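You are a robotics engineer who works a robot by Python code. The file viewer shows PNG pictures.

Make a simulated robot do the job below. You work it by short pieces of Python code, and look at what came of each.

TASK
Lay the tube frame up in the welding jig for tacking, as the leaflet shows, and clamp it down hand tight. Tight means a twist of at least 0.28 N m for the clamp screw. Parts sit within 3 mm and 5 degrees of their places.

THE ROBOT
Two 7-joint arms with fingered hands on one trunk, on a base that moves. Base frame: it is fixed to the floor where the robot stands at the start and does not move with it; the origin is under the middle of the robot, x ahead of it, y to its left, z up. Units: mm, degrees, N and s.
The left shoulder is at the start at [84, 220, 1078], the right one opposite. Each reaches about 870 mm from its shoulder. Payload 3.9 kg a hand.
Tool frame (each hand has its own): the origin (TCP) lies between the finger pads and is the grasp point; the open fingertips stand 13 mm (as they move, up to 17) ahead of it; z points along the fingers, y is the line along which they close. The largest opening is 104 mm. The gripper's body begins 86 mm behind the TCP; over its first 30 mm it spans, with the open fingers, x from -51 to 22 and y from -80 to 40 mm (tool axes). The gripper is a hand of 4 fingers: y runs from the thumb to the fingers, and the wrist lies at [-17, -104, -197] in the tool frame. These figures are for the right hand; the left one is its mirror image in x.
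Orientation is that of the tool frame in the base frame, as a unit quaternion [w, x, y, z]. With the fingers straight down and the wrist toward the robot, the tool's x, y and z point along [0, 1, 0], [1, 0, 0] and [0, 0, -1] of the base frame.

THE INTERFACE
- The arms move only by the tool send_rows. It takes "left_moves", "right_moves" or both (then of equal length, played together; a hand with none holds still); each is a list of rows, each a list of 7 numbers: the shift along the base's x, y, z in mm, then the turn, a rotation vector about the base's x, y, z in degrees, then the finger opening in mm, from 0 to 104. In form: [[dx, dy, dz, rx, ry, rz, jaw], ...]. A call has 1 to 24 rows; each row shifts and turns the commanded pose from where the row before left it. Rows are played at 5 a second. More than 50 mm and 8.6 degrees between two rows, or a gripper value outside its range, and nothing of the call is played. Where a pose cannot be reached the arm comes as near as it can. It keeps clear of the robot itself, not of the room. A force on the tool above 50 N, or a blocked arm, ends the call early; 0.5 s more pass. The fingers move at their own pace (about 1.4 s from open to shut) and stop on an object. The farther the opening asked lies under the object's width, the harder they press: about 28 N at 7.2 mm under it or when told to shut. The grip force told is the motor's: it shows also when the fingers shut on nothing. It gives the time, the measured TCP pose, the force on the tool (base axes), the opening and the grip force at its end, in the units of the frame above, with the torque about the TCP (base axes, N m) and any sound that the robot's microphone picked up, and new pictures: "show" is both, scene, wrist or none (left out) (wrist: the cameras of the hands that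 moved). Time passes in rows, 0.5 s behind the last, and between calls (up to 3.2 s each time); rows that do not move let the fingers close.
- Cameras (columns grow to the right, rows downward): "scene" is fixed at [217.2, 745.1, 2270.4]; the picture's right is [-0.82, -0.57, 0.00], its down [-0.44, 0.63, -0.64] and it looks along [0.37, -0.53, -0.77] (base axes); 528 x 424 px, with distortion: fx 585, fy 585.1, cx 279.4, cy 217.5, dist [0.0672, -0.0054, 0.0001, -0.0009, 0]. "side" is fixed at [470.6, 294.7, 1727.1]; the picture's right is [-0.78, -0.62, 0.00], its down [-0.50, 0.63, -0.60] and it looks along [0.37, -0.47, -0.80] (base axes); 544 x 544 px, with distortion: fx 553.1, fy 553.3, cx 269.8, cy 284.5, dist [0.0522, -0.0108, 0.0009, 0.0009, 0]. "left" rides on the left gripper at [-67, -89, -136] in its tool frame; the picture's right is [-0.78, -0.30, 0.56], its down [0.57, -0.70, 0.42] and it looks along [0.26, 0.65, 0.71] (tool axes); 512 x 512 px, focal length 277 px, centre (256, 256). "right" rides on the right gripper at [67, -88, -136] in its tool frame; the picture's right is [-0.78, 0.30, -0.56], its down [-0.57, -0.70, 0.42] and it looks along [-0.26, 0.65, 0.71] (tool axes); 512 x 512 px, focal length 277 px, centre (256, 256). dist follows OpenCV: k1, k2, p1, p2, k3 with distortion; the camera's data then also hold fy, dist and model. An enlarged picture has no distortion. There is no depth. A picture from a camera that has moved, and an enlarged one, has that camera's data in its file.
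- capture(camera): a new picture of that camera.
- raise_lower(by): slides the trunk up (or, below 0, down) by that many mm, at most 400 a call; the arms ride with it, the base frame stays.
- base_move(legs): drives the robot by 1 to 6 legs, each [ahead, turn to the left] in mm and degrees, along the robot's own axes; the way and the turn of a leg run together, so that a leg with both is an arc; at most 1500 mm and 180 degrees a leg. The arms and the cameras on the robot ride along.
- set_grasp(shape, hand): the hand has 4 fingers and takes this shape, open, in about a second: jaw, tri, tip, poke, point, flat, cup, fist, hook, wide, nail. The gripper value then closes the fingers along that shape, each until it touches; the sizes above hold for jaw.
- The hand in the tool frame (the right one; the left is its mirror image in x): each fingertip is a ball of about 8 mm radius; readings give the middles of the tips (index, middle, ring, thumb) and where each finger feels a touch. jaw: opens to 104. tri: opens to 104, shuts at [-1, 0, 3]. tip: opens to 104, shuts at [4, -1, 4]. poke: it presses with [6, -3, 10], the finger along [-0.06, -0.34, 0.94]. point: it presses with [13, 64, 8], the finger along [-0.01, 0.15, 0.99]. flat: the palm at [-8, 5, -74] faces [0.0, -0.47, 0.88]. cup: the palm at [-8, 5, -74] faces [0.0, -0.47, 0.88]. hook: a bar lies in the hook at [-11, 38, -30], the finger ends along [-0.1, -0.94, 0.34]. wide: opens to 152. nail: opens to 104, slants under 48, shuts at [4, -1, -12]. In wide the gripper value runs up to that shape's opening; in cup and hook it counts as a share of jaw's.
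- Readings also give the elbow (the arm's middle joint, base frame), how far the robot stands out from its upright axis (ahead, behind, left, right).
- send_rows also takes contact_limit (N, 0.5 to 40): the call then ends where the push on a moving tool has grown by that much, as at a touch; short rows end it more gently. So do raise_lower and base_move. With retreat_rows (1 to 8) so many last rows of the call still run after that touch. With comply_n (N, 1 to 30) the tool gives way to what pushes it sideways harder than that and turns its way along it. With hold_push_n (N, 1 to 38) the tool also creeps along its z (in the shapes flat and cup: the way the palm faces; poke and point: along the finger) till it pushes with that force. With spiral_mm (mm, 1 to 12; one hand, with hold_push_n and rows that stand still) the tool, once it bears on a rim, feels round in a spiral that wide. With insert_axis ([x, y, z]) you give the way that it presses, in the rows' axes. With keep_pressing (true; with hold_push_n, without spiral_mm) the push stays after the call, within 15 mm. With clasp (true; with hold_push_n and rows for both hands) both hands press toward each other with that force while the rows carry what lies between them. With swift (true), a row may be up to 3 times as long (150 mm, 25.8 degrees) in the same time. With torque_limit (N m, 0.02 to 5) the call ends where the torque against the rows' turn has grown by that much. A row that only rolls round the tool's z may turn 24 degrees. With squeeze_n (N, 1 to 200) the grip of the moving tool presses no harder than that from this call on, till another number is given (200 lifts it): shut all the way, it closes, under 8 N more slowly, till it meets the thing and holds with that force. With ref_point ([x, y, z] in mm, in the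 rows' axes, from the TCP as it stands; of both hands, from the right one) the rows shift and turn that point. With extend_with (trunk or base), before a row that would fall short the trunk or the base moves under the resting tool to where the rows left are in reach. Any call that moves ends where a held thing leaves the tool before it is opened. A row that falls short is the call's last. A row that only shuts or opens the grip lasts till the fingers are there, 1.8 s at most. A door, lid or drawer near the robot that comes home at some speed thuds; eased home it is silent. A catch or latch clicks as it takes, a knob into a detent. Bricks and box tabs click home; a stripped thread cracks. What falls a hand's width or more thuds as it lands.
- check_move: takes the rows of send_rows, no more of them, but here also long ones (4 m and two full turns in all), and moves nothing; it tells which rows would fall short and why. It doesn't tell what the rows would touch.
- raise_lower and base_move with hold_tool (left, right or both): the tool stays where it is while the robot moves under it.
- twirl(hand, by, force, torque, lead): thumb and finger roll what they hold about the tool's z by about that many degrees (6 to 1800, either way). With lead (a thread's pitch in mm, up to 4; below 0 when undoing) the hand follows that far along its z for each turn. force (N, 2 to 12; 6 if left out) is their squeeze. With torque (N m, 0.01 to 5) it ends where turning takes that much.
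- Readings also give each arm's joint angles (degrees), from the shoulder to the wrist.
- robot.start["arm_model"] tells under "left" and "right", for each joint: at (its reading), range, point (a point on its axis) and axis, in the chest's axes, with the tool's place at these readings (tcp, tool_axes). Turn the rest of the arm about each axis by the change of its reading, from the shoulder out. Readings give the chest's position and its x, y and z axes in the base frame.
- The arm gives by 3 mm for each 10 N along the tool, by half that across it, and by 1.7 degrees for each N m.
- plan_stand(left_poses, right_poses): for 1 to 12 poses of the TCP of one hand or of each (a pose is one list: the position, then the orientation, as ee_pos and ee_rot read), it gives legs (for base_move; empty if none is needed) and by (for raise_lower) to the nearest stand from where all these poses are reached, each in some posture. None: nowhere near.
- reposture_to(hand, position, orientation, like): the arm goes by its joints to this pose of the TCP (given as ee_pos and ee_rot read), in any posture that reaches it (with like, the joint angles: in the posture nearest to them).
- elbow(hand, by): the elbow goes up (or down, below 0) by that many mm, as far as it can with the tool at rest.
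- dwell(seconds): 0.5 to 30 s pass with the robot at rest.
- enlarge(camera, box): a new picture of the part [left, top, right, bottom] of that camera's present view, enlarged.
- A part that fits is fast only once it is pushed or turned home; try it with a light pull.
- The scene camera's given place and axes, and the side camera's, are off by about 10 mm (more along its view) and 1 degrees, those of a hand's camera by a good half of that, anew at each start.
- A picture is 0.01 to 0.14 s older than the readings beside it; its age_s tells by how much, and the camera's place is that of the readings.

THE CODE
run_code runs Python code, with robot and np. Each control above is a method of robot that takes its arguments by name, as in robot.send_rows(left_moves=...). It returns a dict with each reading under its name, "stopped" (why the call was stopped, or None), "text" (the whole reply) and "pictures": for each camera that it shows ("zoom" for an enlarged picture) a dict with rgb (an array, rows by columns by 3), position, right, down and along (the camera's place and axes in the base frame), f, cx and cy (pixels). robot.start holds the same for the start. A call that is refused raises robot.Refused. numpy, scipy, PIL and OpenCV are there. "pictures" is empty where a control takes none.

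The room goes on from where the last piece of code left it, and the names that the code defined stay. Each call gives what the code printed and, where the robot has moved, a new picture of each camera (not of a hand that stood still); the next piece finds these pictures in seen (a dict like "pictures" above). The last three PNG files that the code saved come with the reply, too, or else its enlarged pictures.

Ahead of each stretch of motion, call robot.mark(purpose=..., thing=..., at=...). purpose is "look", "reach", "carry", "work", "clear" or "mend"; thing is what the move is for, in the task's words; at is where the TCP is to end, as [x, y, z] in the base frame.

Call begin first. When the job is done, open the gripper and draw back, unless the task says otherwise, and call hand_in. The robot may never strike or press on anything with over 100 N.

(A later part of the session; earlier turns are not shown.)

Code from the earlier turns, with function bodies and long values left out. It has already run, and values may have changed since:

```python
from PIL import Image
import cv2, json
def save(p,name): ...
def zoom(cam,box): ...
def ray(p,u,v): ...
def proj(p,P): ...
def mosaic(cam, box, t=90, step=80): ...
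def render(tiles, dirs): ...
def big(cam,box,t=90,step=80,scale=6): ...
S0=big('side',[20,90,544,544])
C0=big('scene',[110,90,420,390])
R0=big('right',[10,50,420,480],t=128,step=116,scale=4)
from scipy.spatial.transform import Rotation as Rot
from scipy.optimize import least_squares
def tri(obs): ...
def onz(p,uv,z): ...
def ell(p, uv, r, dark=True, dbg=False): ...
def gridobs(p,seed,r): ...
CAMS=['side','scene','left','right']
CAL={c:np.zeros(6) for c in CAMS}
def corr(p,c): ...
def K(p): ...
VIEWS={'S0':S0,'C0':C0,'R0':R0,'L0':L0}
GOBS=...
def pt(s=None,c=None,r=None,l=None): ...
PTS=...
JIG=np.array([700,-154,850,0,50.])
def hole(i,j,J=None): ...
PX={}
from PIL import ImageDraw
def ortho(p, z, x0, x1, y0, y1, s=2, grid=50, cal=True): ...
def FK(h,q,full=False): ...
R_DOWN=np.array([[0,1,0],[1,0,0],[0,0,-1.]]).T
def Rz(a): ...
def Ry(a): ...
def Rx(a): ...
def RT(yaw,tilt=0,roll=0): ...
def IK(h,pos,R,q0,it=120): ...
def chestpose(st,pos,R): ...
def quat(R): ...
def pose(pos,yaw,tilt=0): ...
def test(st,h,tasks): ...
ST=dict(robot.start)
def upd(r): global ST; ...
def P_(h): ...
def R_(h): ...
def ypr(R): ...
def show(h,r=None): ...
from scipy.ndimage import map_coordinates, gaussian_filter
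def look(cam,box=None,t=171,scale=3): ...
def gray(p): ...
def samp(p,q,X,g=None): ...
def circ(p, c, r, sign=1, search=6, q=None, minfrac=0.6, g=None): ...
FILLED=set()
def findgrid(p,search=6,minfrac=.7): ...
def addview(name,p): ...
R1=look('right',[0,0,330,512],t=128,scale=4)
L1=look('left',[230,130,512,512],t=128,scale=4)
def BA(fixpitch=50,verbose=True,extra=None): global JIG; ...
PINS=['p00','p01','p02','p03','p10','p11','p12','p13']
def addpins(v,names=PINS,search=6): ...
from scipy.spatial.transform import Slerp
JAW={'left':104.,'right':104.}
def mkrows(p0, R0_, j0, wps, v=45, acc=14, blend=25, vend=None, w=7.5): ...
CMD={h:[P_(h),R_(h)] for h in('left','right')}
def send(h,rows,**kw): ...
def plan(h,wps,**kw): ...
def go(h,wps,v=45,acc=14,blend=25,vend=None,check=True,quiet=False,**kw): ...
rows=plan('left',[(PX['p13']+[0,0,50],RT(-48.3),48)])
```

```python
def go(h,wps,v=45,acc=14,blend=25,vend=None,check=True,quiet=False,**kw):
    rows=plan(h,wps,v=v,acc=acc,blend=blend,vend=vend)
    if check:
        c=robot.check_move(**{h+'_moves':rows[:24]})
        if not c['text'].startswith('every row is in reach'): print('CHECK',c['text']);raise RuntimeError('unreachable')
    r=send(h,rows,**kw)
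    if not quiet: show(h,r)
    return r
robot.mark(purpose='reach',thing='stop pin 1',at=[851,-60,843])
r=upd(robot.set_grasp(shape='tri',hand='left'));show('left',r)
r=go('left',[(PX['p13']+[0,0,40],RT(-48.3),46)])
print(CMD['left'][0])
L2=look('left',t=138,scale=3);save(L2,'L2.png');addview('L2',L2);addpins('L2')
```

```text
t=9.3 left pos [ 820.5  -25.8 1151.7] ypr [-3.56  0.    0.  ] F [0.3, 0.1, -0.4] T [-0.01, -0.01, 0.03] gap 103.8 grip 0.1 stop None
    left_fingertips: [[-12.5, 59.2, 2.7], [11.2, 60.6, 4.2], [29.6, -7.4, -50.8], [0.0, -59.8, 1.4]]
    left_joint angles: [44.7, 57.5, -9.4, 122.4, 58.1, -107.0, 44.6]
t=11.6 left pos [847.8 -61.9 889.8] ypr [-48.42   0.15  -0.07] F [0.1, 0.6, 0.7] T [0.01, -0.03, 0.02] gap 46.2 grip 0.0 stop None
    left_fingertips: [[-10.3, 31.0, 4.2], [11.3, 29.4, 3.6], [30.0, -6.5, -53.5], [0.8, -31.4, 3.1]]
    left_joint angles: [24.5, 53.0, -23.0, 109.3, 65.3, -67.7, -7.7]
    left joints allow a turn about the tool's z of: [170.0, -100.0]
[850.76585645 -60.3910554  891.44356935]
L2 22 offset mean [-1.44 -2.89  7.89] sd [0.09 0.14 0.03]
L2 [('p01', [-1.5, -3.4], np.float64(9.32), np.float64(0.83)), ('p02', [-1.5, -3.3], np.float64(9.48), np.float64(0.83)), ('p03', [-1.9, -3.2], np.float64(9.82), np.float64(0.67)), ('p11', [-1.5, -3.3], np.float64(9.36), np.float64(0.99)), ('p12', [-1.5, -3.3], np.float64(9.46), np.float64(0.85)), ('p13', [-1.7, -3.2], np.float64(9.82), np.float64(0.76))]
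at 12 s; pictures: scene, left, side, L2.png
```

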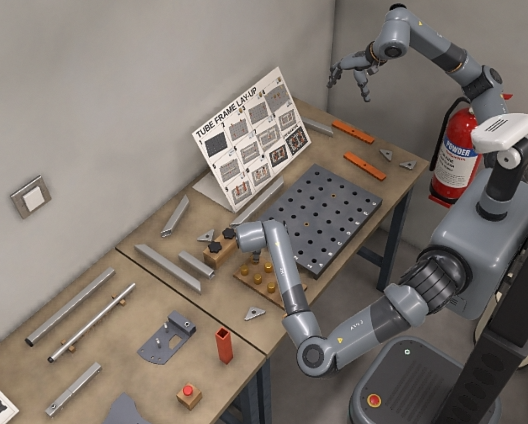

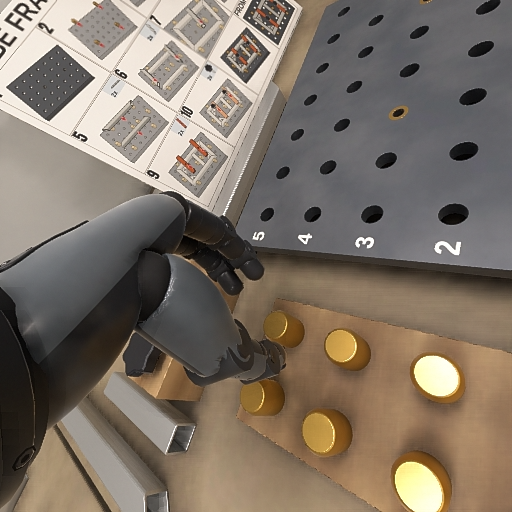

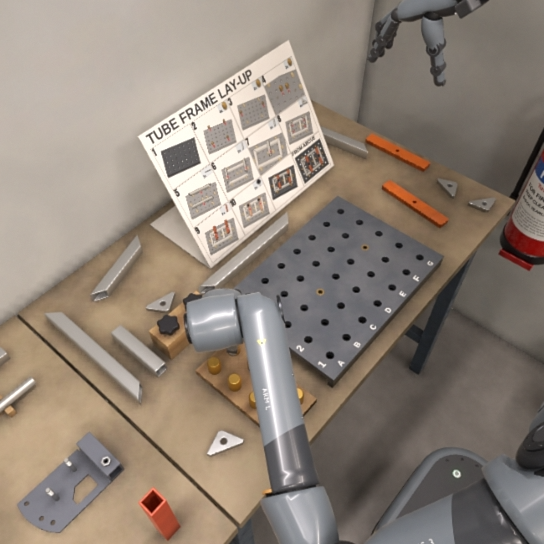

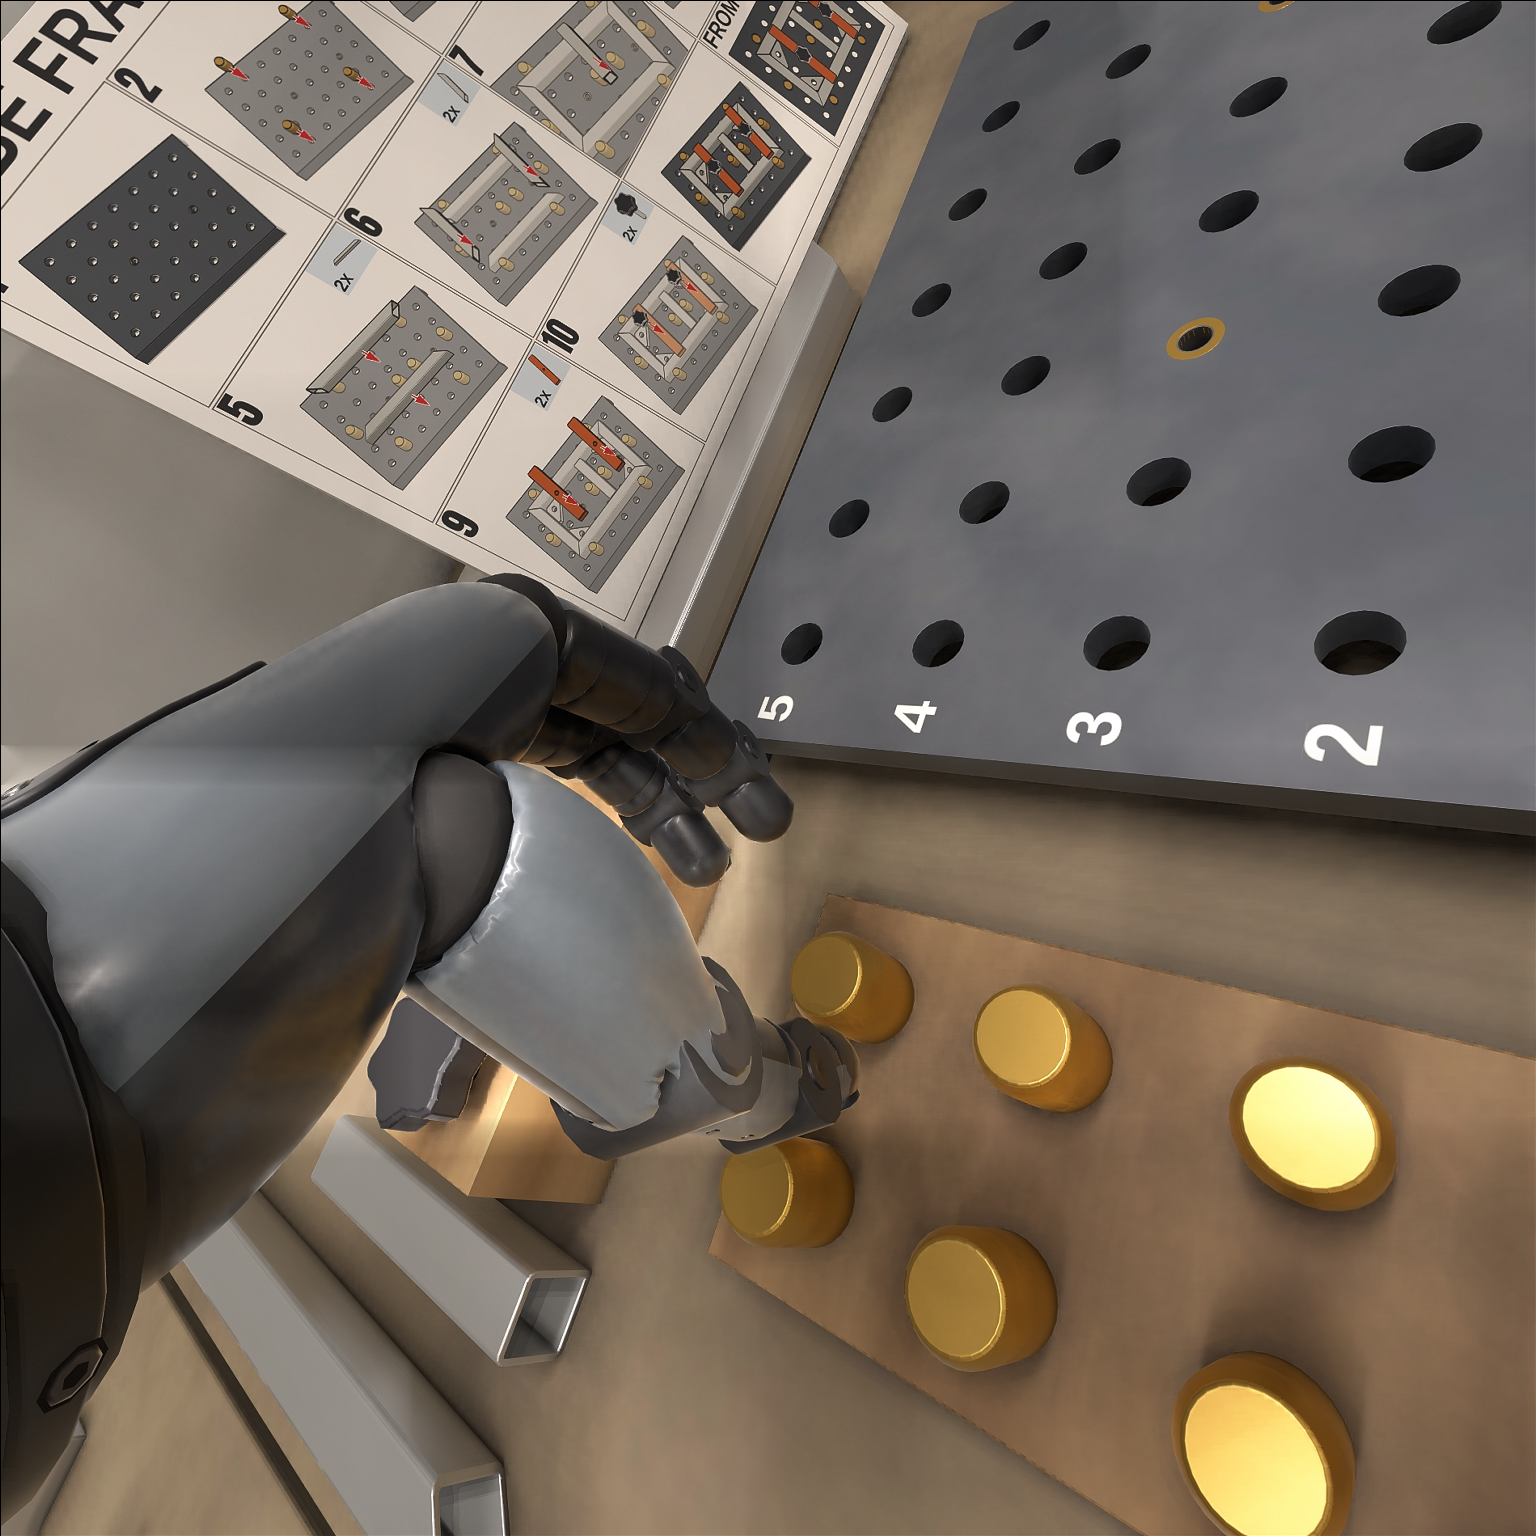

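```python
BA()
def camtool(p):
    # nominal camera pose in tool frame
    B=np.stack([p['right'],p['down'],p['along']],1);return p['Rt'].T@(p['position']-p['tcp']),p['Rt'].T@B
print(camtool(L2),camtool(L1))
def tcp_of(p,q=None):
    # TCP pose that follows from the located camera
    q=K(p) if q is None else q
    n=corr(p,CAL[p['cam']]);Bn=np.stack([n['right'],n['down'],n['along']],1);B=np.stack([q['right'],q['down'],q['along']],1)
    D=B@Bn.T
    return q['position']+D@(p['tcp']-n['position']),D@p['Rt']
t,Rr=tcp_of(L2);print(t,ypr(Rr),PX['p13'])
def drawtips(p,tips,name,box=None):
    q=corr(p,CAL[p['cam']]);im=Image.fromarray(p['rgb']);d=ImageDraw.Draw(im)
    for x in tips:
        X=p['tcp']+p['Rt']@np.array(x);u,v=proj(q,X);r=8*q['f']/((X-q['position'])@q['along'])
        d.ellipse([u-r,v-r,u+r,v+r],outline=(0,255,0))
    if box: im=im.crop(box).resize((2*(box[2]-box[0]),2*(box[3]-box[1])),Image.LANCZOS)
    im.save(name)
drawtips(L2,ST['left_fingertips'],'a.png',(560,650,960,1200))
```

```text
cost 24.9 JIG [ 697.2  -152.22  842.29   -3.35   50.  ] sd [1.38 1.46 2.52 0.13 0.  ]
side [-0.01 -0.06  0.86 -5.28  3.54  4.25] [0.04 0.09 0.11 1.67 1.91 2.32]
scene [-0.27  0.46  0.65  2.02  2.31  5.33] [0.05 0.09 0.11 2.71 2.33 2.4 ]
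left [-0.1   0.3   0.03  4.5  -0.33 -4.19] [0.1  0.09 0.11 1.81 1.64 2.13]
right [-0.29 -0.08  0.16 -2.75  0.89 -4.84] [0.12 0.11 0.12 1.87 1.79 2.19]
{'S0': 0.1, 'C0': 0.1, 'R0': 0.1, 'L0': 0.2, 'R1': 0.1, 'L1': 0.1, 'L2': 0.0, 'rkS0': 2.3, 'rkL0': 2.3}
R0 [-0.09 -0.03 -0.02 -0.09  0.87 -0.61]
L0 [ 0.04  0.08 -0.05  1.08 -0.86  0.45]
R1 [ 0.07  0.03  0.03 -0.13 -0.79  0.24]
L1 [-0.06 -0.05  0.03 -0.17  0.29 -0.59]
L2 [ 0.01 -0.    0.02 -0.52  0.51 -0.18]
(array([ -66.58288551,  -87.76365916, -136.39695557]), array([[-0.77675783,  0.57101222,  0.26587499],
       [-0.29568723, -0.70324696,  0.64649609],
       [ 0.55606572,  0.42345341,  0.71512698]])) (array([ -68.11125071,  -89.73882954, -133.7       ]), array([[-0.77661163,  0.57131644,  0.26533748],
       [-0.29608733, -0.70268085,  0.64695442],
       [ 0.5561    ,  0.4239    ,  0.7149    ]]))
[848.09642639 -61.26639771 890.02238985] [-48.44202984   0.14124439  -0.05302373] [847.74136653 -60.80481149 851.63412988]
at 12 s; pictures: a.png
```

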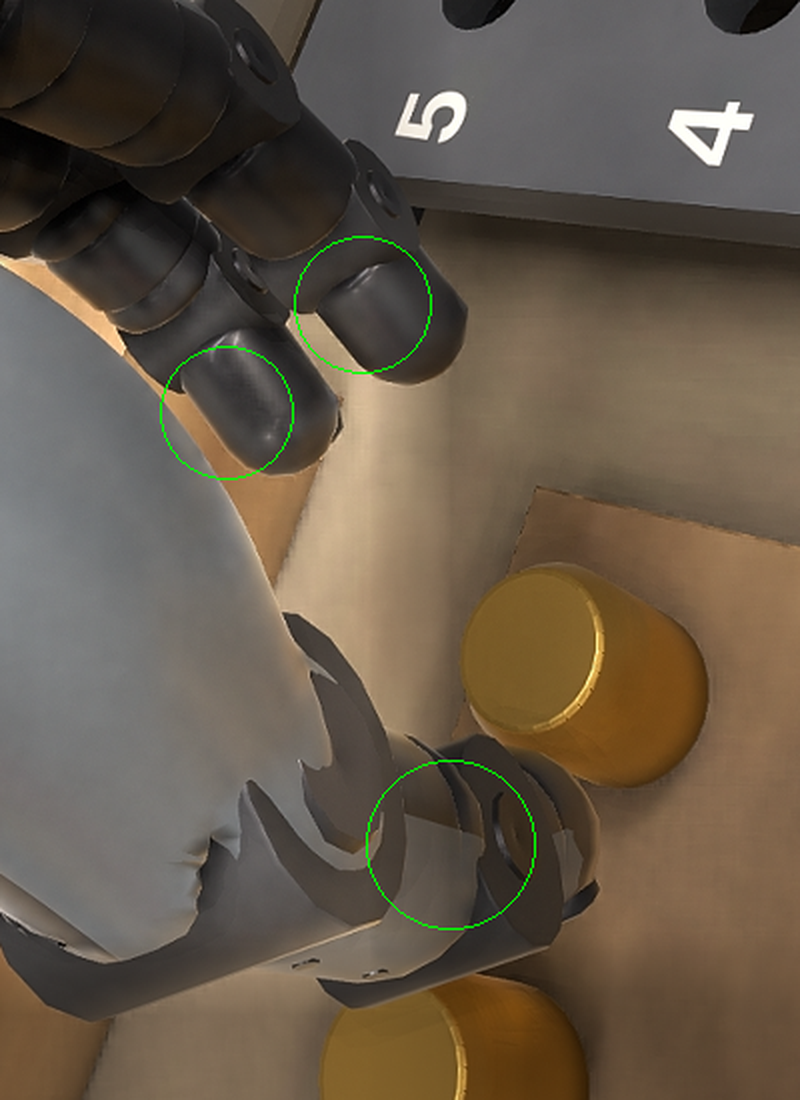

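```python
for n in('L0','L1','L2','R0','R1'): print(n,VIEWS[n]['position'])
print(robot.start['pictures']['left']['position'],robot.start['pictures']['right']['position'])
print([robot.capture(camera='left')['pictures']['left']['position'] for i in range(2)])
MOUNT={'left':(np.array([-67,-88.5,-136.]),(camtool(L2)[1]+camtool(L1)[1])/2)}
MOUNT['right']=(np.array([67,-88.5,-136.]),camtool(R1)[1])
print(camtool(R1))
def toolcam(p,c=None):
    # the camera in the tool frame
    t,B=MOUNT[p['cam']];q=dict(p);q['position']=t;q['right'],q['down'],q['along']=B.T
    return corr(q,CAL[p['cam']] if c is None else c)
def ballline(q,X,r=8):
    d=X-q['position'];D=np.linalg.norm(d);d/=D;a=np.cross(d,[1,0,0]);a/=np.linalg.norm(a);b=np.cross(d,a)
    th=np.linspace(0,2*np.pi,40);return proj(q,X+r*(np.outer(np.cos(th),a)+np.outer(np.sin(th),b)))
def tipcrops(items,name,c=None,hw=70,k=4):
    W=Image.new('RGB',(2*hw*k*min(3,len(items)),2*hw*k*((len(items)+2)//3)))
    for i,(p,x) in enumerate(items):
        q=toolcam(p,c);u,v=proj(q,np.array(x)).round().astype(int)
        im=Image.fromarray(np.clip((p['rgb']/255.)**.6*255,0,255).astype(np.uint8)).crop((u-hw,v-hw,u+hw,v+hw)).resize((2*hw*k,2*hw*k),Image.BICUBIC);d=ImageDraw.Draw(im)
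        pts=(ballline(q,np.array(x,float))-[u-hw,v-hw]+.5)*k
        for a in pts: d.ellipse([a[0]-1,a[1]-1,a[0]+1,a[1]+1],fill=(0,255,0))
        d.text((3,3),f'{u-hw},{v-hw}',fill=(255,255,0))
        W.paste(im,(2*hw*k*(i%3),2*hw*k*(i//3)))
    W.save(name)
c0=np.r_[CAL['left'][:3],0,0,0]
tipcrops([(L2,[-10.3,31,4.2]),(L2,[11.3,29.4,3.6]),(L2,[.8,-31.4,3.1]),(L1,[-12.5,59.2,2.7]),(L1,[0,-59.8,1.4])],'a.png',c0,hw=80,k=3)
c0=np.r_[CAL['right'][:3],0,0,0]
tipcrops([(R0,[12.3,58.8,2.7]),(R0,[-10.7,59.3,3.9]),(R0,[-.1,-59.6,.9])],'b.png',c0,hw=80,k=3)
```

```text
L0 [ 462.7  182.9 1186. ]
L1 [ 726.9  -88.  1285.3]
L2 [ 740.1  -40.6 1026.5]
R0 [ 479.8 -143.4 1247.7]
R1 [ 721.7 -413.7 1347.5]
[ 462.7  182.9 1186. ] [ 479.8 -143.4 1247.7]
[array([ 740.1,  -40.6, 1026.5]), array([ 740.1,  -40.6, 1026.5])]
(array([  66.71837303,  -89.51537926, -135.77461315]), array([[-0.77647934, -0.57219246, -0.26397355],
       [ 0.29740216, -0.7019602 ,  0.64714992],
       [-0.55557901,  0.42399601,  0.71529818]]))
at 12 s; pictures: a.png, b.png
```

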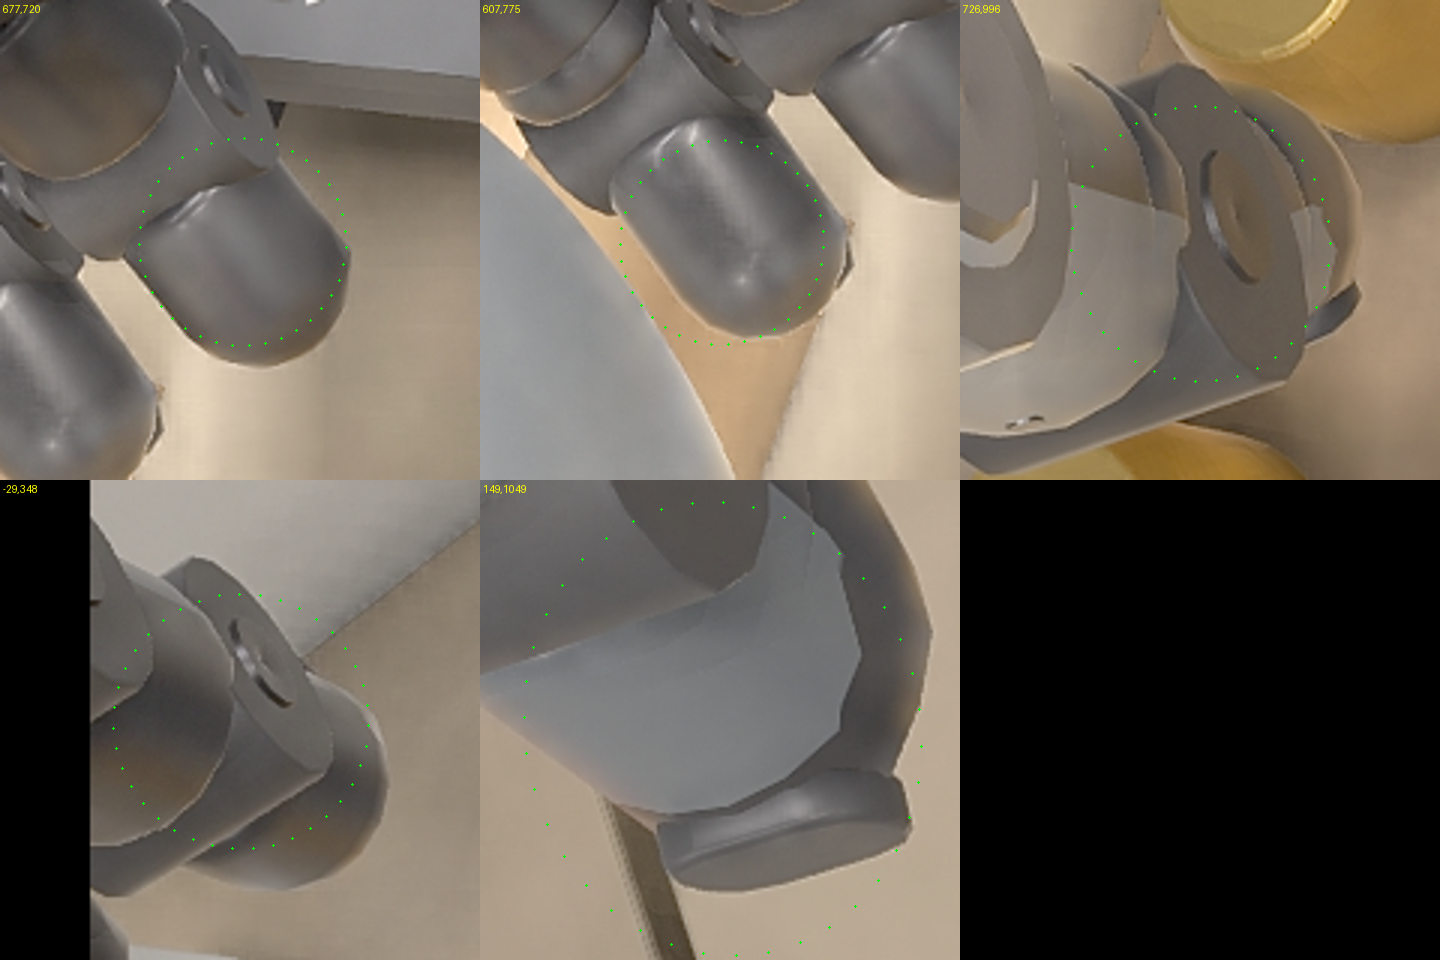

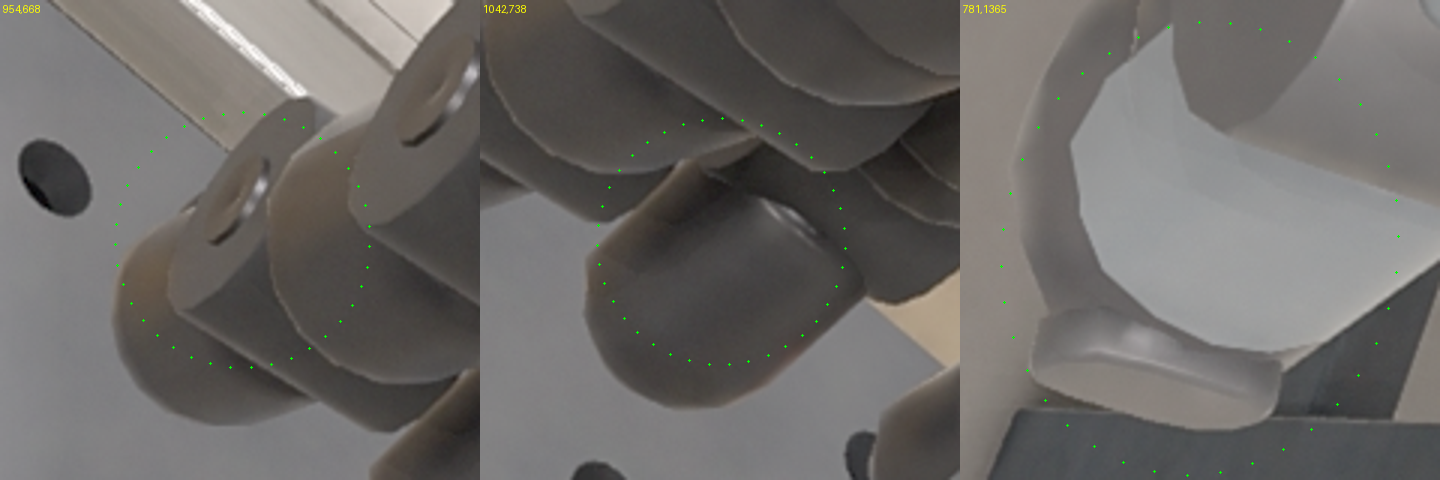

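```python
TIPOBS=[(L2,[-10.3,31,4.2],(763,811.5),1.5),(L2,[11.3,29.4,3.6],(699,858),1.5),(L2,[.8,-31.4,3.1],(818,1067),1.5),(L1,[-12.5,59.2,2.7],(63,447),2),
(R0,[12.3,58.8,2.7],(954+224/3,668+314/3),2),(R0,[-10.7,59.3,3.9],(1042+213/3,738+300/3),2),(R0,[-.1,-59.6,.9],(781+232/3,1365+200/3),2)]
def extra(cal,J,P):
    r=[]
    for p,x,uv,s in TIPOBS:
        q=toolcam(p,cal[p['cam']]);x=np.array(x,float)
        r+=list((proj(q,x)-uv)*((x-q['position'])@q['along'])/q['f']/s)
    return np.array(r)
BA(extra=extra)
print(extra(CAL,0,0).round(1))
def tcp_of(p,q=None):
    q=K(p) if q is None else q
    n=toolcam(p);Bn=np.stack([n['right'],n['down'],n['along']],1);B=np.stack([q['right'],q['down'],q['along']],1)
    D=B@Bn.T
    return q['position']-D@n['position'],D
t,Rr=tcp_of(L2);print(t,ypr(Rr),PX['p13'],Rr.T@(PX['p13']-t))
```

```text
cost 31.6 JIG [ 698.16 -150.6   849.39   -3.29   50.  ] sd [1.08 0.8  1.45 0.12 0.  ]
side [-0.01 -0.1   0.82 -6.49  0.01 -1.92] [0.04 0.08 0.1  1.46 1.06 1.54]
scene [-0.26  0.43  0.61  1.4  -1.24 -0.6 ] [0.05 0.08 0.1  2.54 1.73 1.71]
left [-0.13  0.25 -0.02 -1.05 -2.4  -8.71] [0.09 0.09 0.1  0.75 0.72 1.64]
right [-0.24 -0.1   0.13  0.41 -3.55 -9.52] [0.12 0.1  0.11 0.96 0.91 1.68]
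{'S0': 0.1, 'C0': 0.1, 'R0': 0.1, 'L0': 0.2, 'R1': 0.1, 'L1': 0.1, 'L2': 0.0, 'rkS0': 2.2, 'rkL0': 2.3}
R0 [-0.1  -0.04 -0.02 -0.12  0.87 -0.72]
L0 [ 0.03  0.09 -0.05  1.44 -1.36  0.61]
R1 [ 0.07  0.02  0.04 -0.26 -0.95  0.12]
L1 [-0.05 -0.05  0.02 -0.02 -0.06 -0.29]
L2 [ 0.01  0.02  0.02 -0.05  1.05 -0.73]
[-0.  -0.5 -0.6  0.5 -1.1  0.6 -0.4 -0.4  0.2 -0.3  0.1 -0.1  0.5  0. ]
[848.11065035 -60.94813747 890.26660835] [-48.42536981   0.17168777  -0.06235342] [848.61705487 -59.02800715 858.71699885] [ 1.68736312 -1.00584286 31.55094755]
at 12 s; pictures: none, as the robot has not moved
```

```python
def worldcrops(items,name,hw=60,k=3,ncol=3):
    W=Image.new('RGB',(2*hw*k*min(ncol,len(items)),2*hw*k*((len(items)+ncol-1)//ncol)))
    for i,(p,x) in enumerate(items):
        q=K(p);u,v=proj(q,np.array(x)).round().astype(int)
        im=Image.fromarray(np.clip((p['rgb']/255.)**.6*255,0,255).astype(np.uint8)).crop((u-hw,v-hw,u+hw,v+hw)).resize((2*hw*k,2*hw*k),Image.BICUBIC);d=ImageDraw.Draw(im)
        pts=(ballline(q,np.array(x,float))-[u-hw,v-hw]+.5)*k
        for a in pts: d.ellipse([a[0]-1,a[1]-1,a[0]+1,a[1]+1],fill=(0,255,0))
        d.text((3,3),f'{u-hw},{v-hw}',fill=(255,255,0))
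        W.paste(im,(2*hw*k*(i%ncol),2*hw*k*(i//ncol)))
    W.save(name)
s=robot.start
tr=[np.array(s['right_ee_pos'])+R_DOWN@np.array(x) for x in s['right_fingertips']]
tl_=[np.array(s['left_ee_pos'])+R_DOWN@np.array(x) for x in s['left_fingertips']]
worldcrops([(S0,tr[0]),(S0,tr[3]),(C0,tr[0]),(C0,tr[3]),(C0,tl_[2]),(C0,tl_[3])],'a.png',hw=80,k=3)
```

```text
at 12 s; pictures: a.png
```

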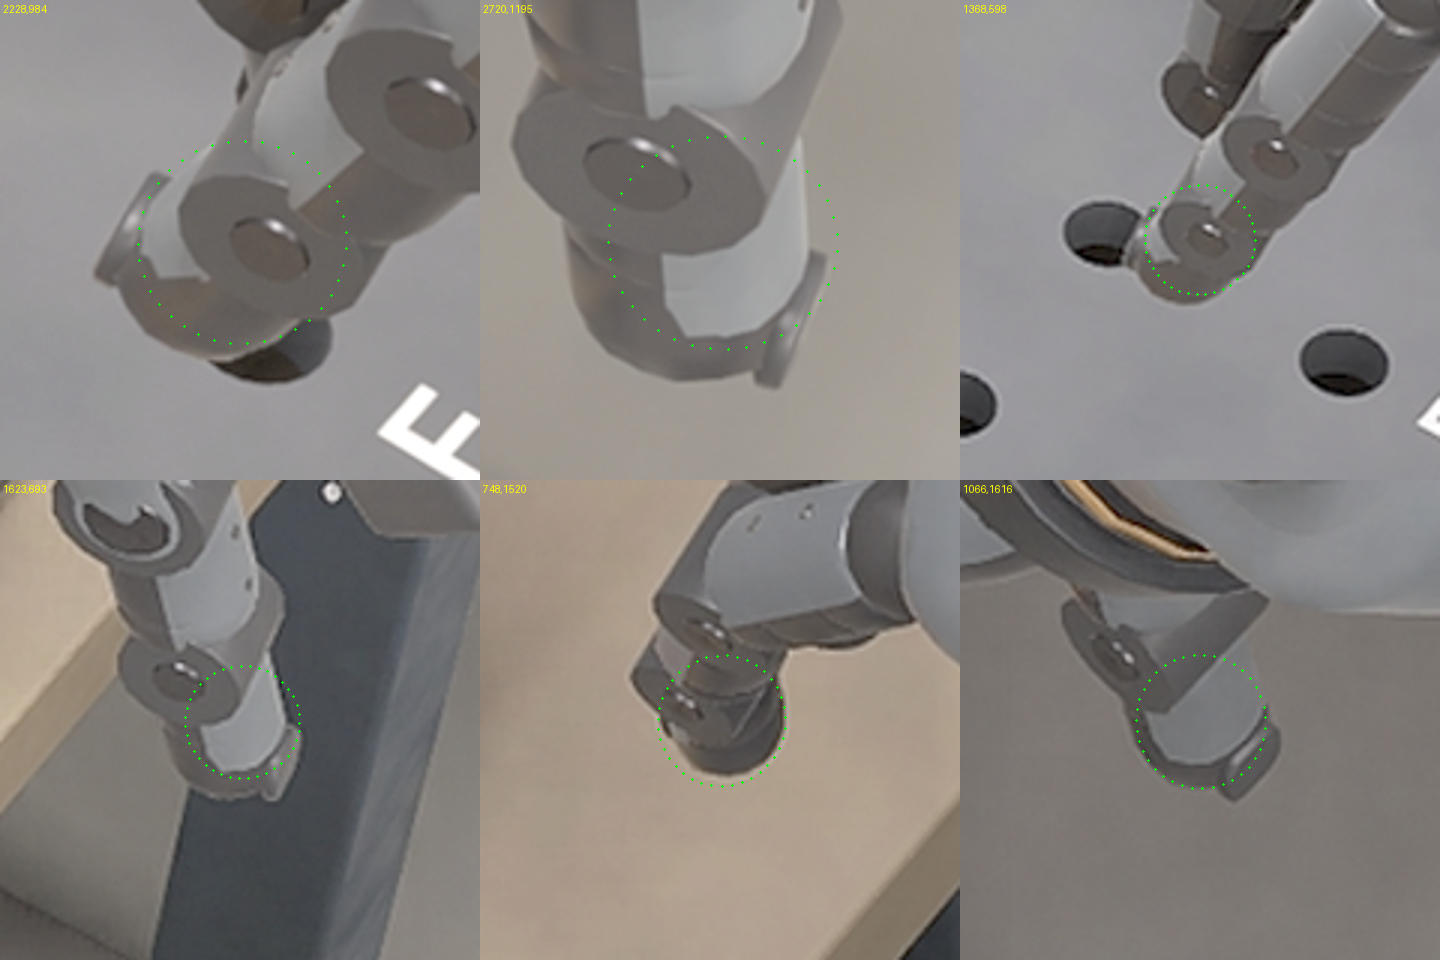

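```python
h='left'
tgt=PX['p13']-Rr@np.array([.6,.5,8.5])
d=tgt-t;print(d)
r=go(h,[(CMD[h][0]+[d[0],d[1],-15],None,46),(CMD[h][0]+d,None,42)],v=14,acc=8,blend=8,contact_limit=6)
if not r['stopped']:
    r=send(h,[[0,0,0,0,0,0,12]],squeeze_n=14);show(h,r)
L3=look('left',t=138,scale=3);save(L3,'a.png');addview('L3',L3)
```

```text
[ -0.25042306   1.88310069 -23.04750148]
t=13.0 left pos [848.8 -60.  867.1] ypr [-48.31   0.3   -0.13] F [-0.3, -1.0, 0.1] T [-0.01, 0.05, 0.0] gap 41.9 grip 0.2 stop None
    left_fingertips: [[-9.5, 28.8, 4.1], [11.3, 28.4, 4.2], [29.5, -7.0, -52.8], [0.6, -29.1, 2.9]]
    left_joint angles: [23.2, 52.0, -24.3, 107.6, 64.0, -65.4, -9.1]
    left joints allow a turn about the tool's z of: [170.0, -110.0]
t=14.5 left pos [849.8 -59.1 868.2] ypr [-48.31   0.3   -0.13] F [-0.8, 1.9, 1.6] T [-0.01, 0.01, -0.01] gap 19.3 grip 4.8 stop None
    left_mean force: [-0.58, 0.73, 0.73]
    left_fingertips: [[-8.6, 15.4, 4.6], [11.2, 14.9, 3.2], [29.4, -6.6, -58.6], [-0.8, -15.0, 1.8]]
    left_touch: [[-5.6, 11.6, 6.7], -, -, [-0.9, -9.5, 5.0]]
    left_joint angles: [23.3, 52.0, -24.2, 107.7, 64.0, -65.5, -9.1]
    left joints allow a turn about the tool's z of: [170.0, -110.0]
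L3 19 offset mean [-0.73  0.31  7.88] sd [0.18 0.25 0.04]
at 15 s; pictures: scene, left, side, a.png
```

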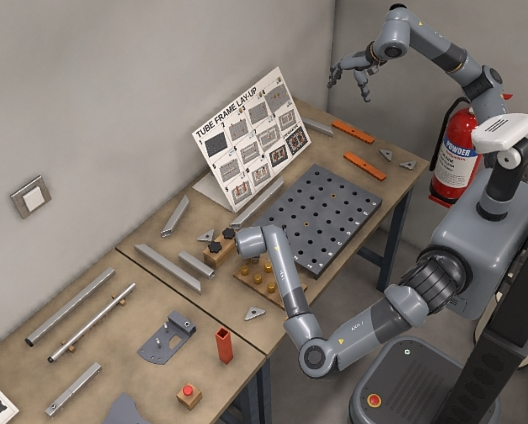

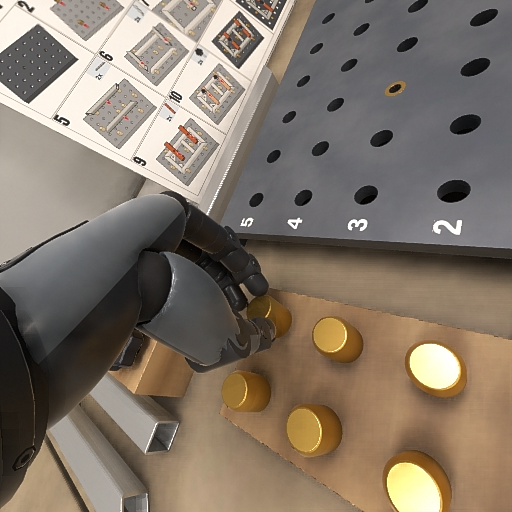

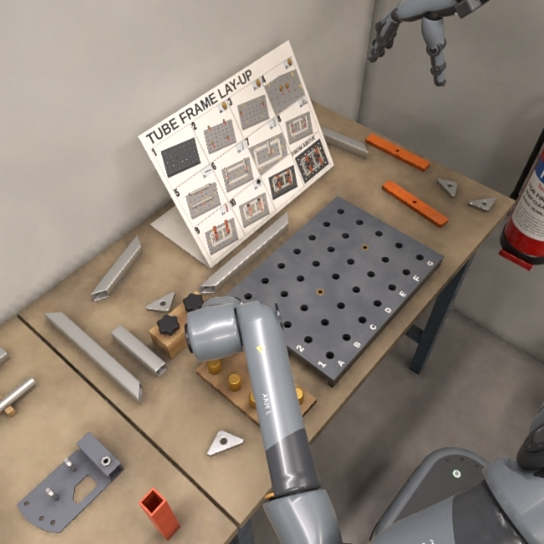

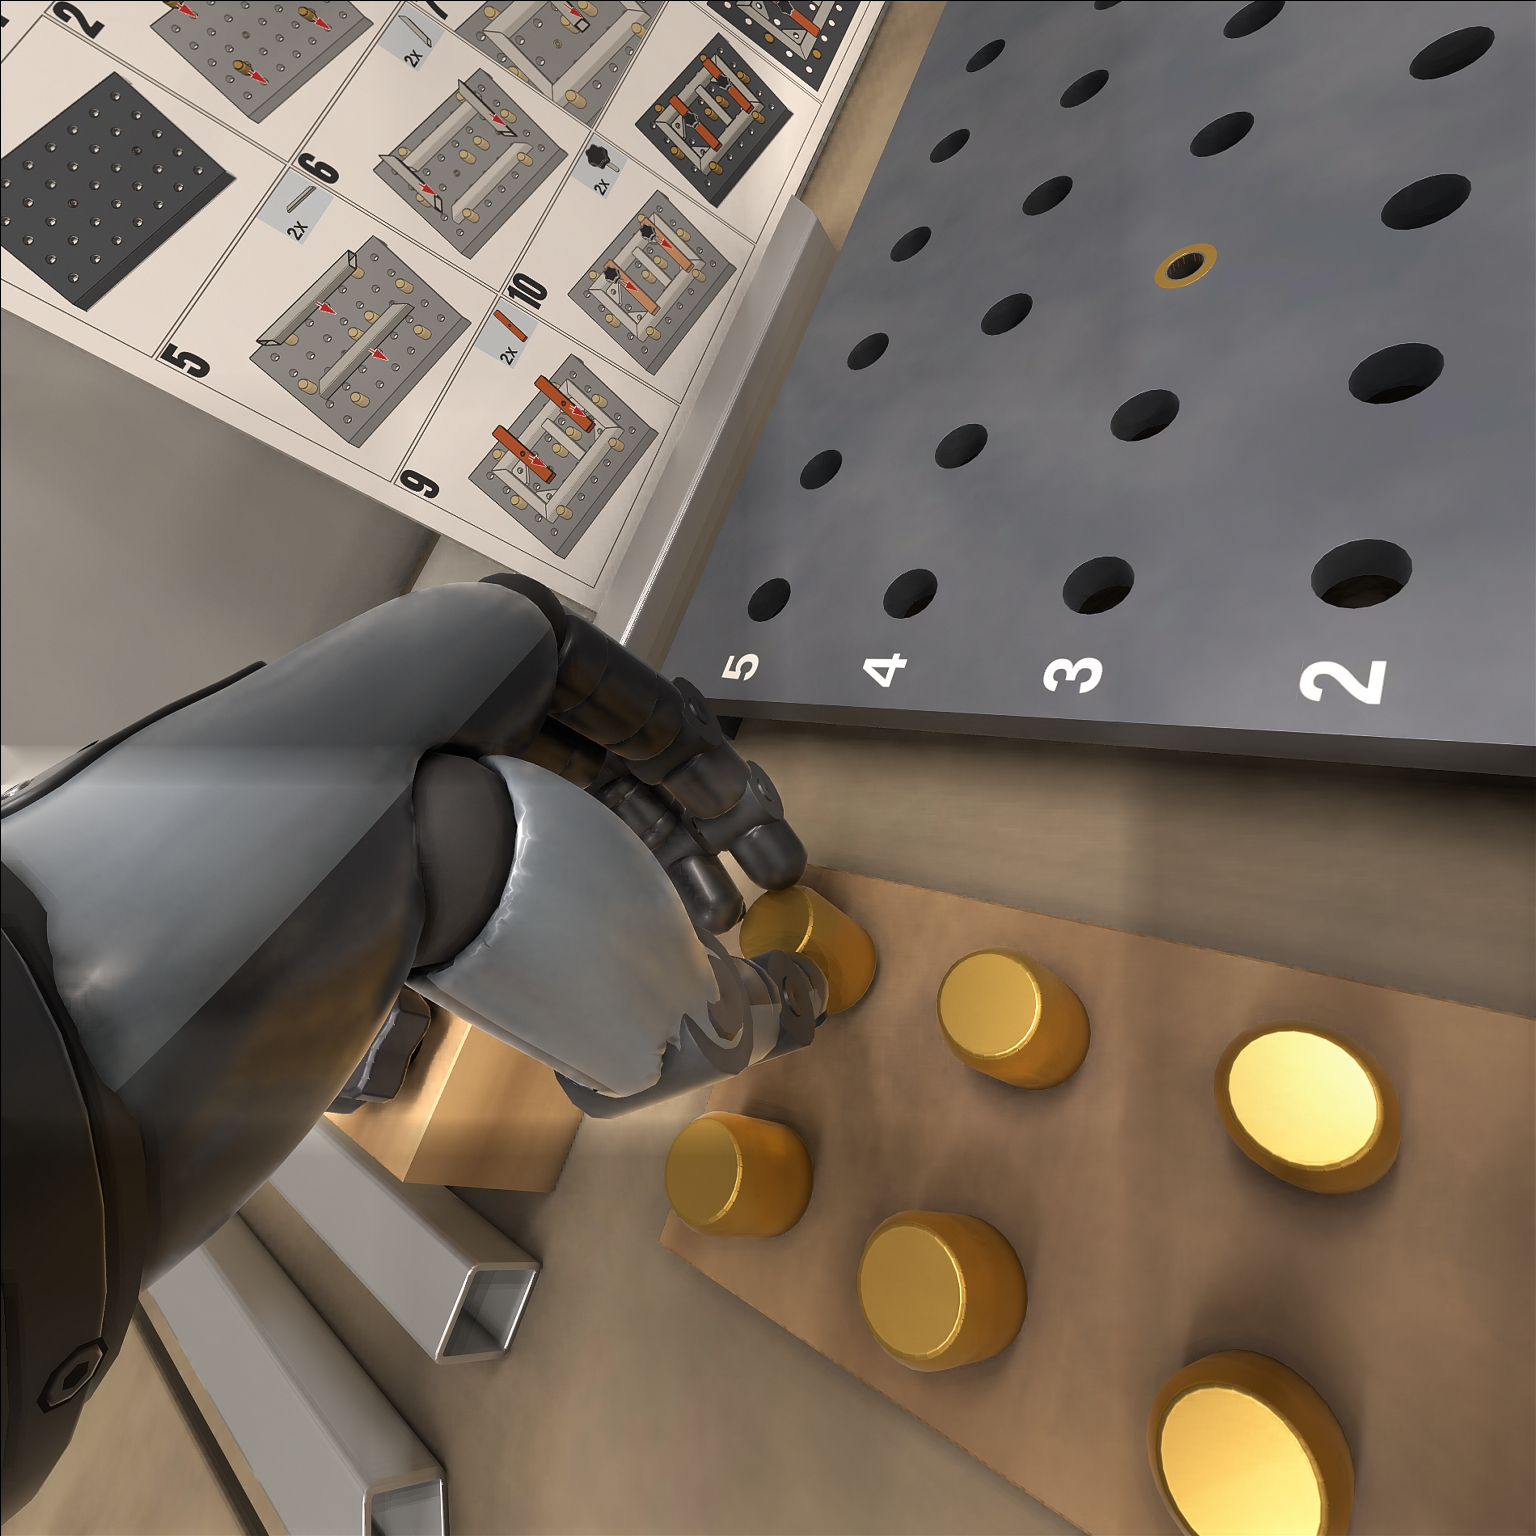

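```python
def locate(p,search=6,pins=(),verbose=True):
    # place of a hand camera from the grid holes (and standing pins)
    p['own']=np.zeros(6)
    for it in range(2):
        o,res=findgrid(p,search=search if it==0 else 1)
        X=[hole(*k) for k in o];UV=list(o.values())
        g=gaussian_filter(p['rgb'][...,1].astype(np.float32),.6)
        for c in pins:
            q=K(p)
            if (c-q['position'])@q['along']<20: continue
            e=circ(p,c,9.6,-1,search if it==0 else 1,q,.6,g)
            if e: X.append(c);UV.append(proj(q,e[0]))
        if len(X)==0: print('no marks');return tcp_of(p)
        X=np.array(X);UV=np.array(UV)
        f=lambda x:np.r_[(proj(corr(p,CAL[p['cam']]+x),X)-UV).ravel()/.4,x/np.array([.08,.08,.08,1.2,1.2,1.2])]
        s=least_squares(f,p['own'],loss='soft_l1',f_scale=2);p['own']=s.x
    p['gobs']=o
    t,R=tcp_of(p)
    sd=np.sqrt(np.diag(np.linalg.inv(s.jac.T@s.jac)))
    if verbose: print('located: n',len(X),'rms px',round(float(np.sqrt((s.fun[:-6]**2).mean())*.4),2),'own',s.x.round(2),'sd',sd[3:].round(2),'tcp',t.round(2),'ypr',ypr(R).round(2),'tcp-cmd',(t-CMD[p['cam']][0]).round(2))
    return t,R
t,Rr=locate(L3)
print(Rr.T@(PX['p13']-t))
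def overlay(p,curves,name,c=None,hw=150,k=3,gamma=.8):
    q=K(p);allp=[proj(q,np.array(x,float)) for x in curves]
    u,v=(np.concatenate(allp).mean(0) if c is None else proj(q,np.array(c,float))).round().astype(int)
    im=Image.fromarray(np.clip((p['rgb']/255.)**gamma*255,0,255).astype(np.uint8)).crop((u-hw,v-hw,u+hw,v+hw)).resize((int(2*hw*k),int(2*hw*k)),Image.BICUBIC);d=ImageDraw.Draw(im)
    for pts in allp:
        for a in (pts-[u-hw,v-hw]+.5)*k: d.ellipse([a[0]-1,a[1]-1,a[0]+1,a[1]+1],fill=(0,255,0))
    d.text((3,3),f'{u-hw},{v-hw} x{k}',fill=(255,255,0))
    if name: im.save(name)
    return im
def ring(c,r,n=48):
    th=np.linspace(0,2*np.pi,n,endpoint=False);return np.array(c)+r*np.stack([np.cos(th),np.sin(th),0*th],1)
def pincurves(top): return [ring(top,9.6),ring(top-[0,0,6],12),ring(top-[0,0,26],12)]
def cross(X): return np.array([X+np.array(d)*.3 for d in [(0,0,0),(1,0,0),(-1,0,0),(0,1,0),(0,-1,0),(0,0,1),(0,0,-1)]])
overlay(L3,pincurves(PX['p13'])+[cross(t+Rr@np.array(x)) for x in [[-5.6,11.6,6.7],[-.9,-9.5,5]]],'a.png',hw=130,k=4)
overlay(L3,pincurves(PX['p03']),'b.png',hw=130,k=4)
```

```text
located: n 19 rms px 0.06 own [ 0.04 -0.07 -0.05 -0.14  0.15  0.18] sd [0.14 0.1  0.12] tcp [848.72 -58.69 868.53] ypr [-48.33   0.19  -0.05] tcp-cmd [-1.8  -0.18  0.14]
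[-0.29412476  0.2181002   9.81602667]
at 15 s; pictures: a.png, b.png
```

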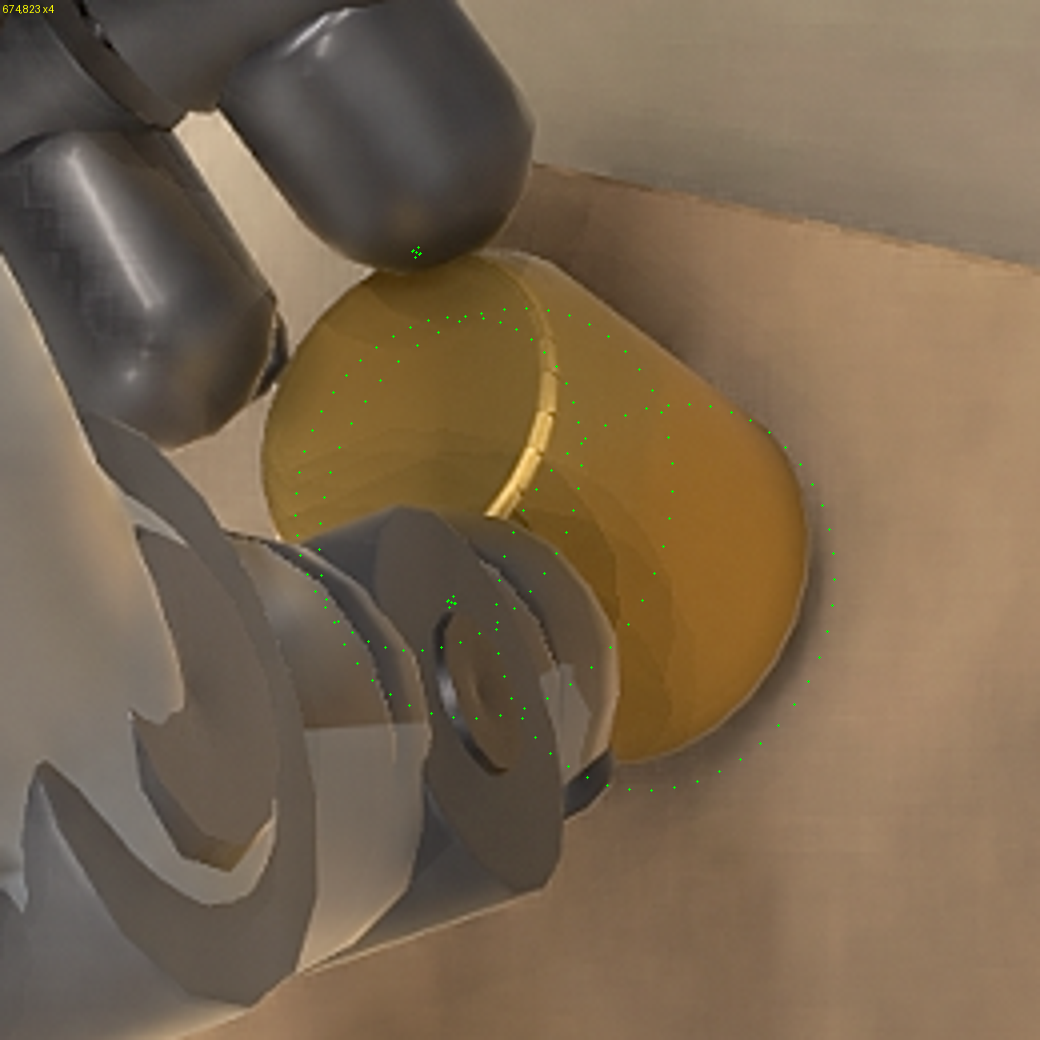

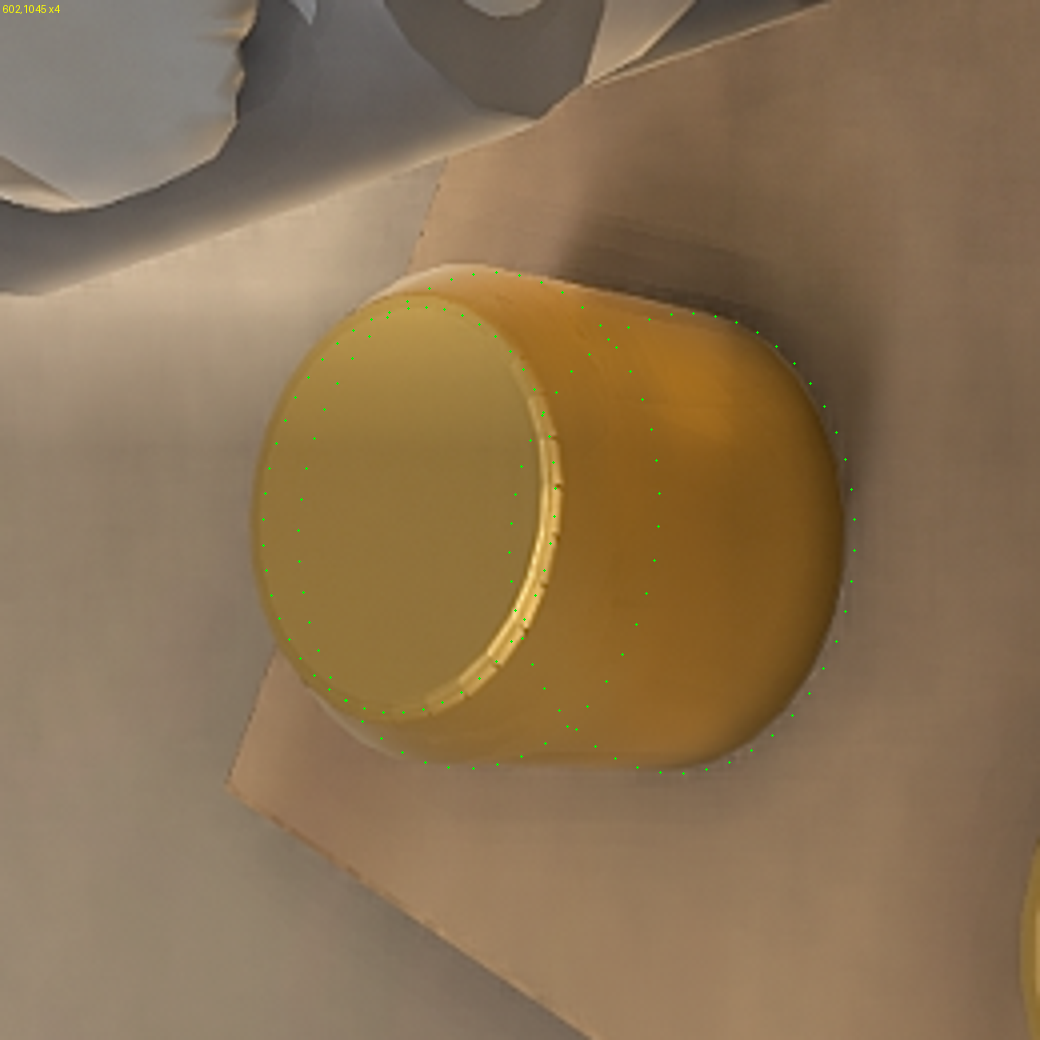

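```python
robot.mark(purpose='mend',thing='stop pin 1: grip lower',at=[849,-59,852])
d=PX['p13']-Rr@np.array([.3,1.2,-7])-t;print(d)
rows=[[0,0,0,0,0,0,40]]+[[*(d*k),0,0,0,40] for k in(.25,.4,.25,.1)]
r=send(h,rows,contact_limit=6);show(h,r)
if not r['stopped']:
    r=send(h,[[0,0,0,0,0,0,8]],squeeze_n=15);show(h,r)
L4=look('left',t=138,scale=3);t,Rr=locate(L4);print(Rr.T@(PX['p13']-t))
overlay(L4,pincurves(PX['p13']),'a.png',hw=130,k=4)
```

```text
[ -1.14506428   0.3711171  -16.81210767]
t=17.1 left pos [847.1 -58.3 850.1] ypr [-48.31   0.25  -0.03] F [-0.5, -0.3, 0.2] T [0.0, 0.0, 0.01] gap 38.2 grip 0.1 stop None
    left_fingertips: [[-8.8, 28.0, 4.4], [10.6, 27.7, 4.9], [29.6, -6.7, -54.0], [-0.2, -29.3, 3.2]]
    left_joint angles: [22.1, 51.3, -25.1, 106.6, 63.0, -63.6, -10.2]
    left joints allow a turn about the tool's z of: [170.0, -140.0]
t=18.6 left pos [847.  -58.3 850.6] ypr [-48.31   0.25  -0.03] F [-1.5, 0.1, 0.7] T [0.0, -0.02, 0.01] gap 18.7 grip 10.9 stop None
    left_mean force: [-0.71, 0.48, 0.15]
    left_fingertips: [[-7.8, 16.9, 4.0], [11.4, 13.6, 2.9], [29.9, -7.0, -61.3], [0.2, -17.6, 3.0]]
    left_touch: [[-5.4, 11.2, 3.3], [8.7, 8.5, 2.7], -, [-1.7, -11.4, 1.7]]
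    left_joint angles: [22.1, 51.4, -25.1, 106.6, 63.0, -63.7, -10.2]
    left joints allow a turn about the tool's z of: [170.0, -140.0]
located: n 16 rms px 0.04 own [-0.03  0.03  0.01 -0.59 -0.69  0.02] sd [0.14 0.1  0.12] tcp [847.53 -57.16 850.59] ypr [-48.32   0.17  -0.05] tcp-cmd [-1.84  0.98 -1.  ]
[-0.4389744   2.08945818 -8.13625882]
at 19 s; pictures: scene, left, side, a.png
```

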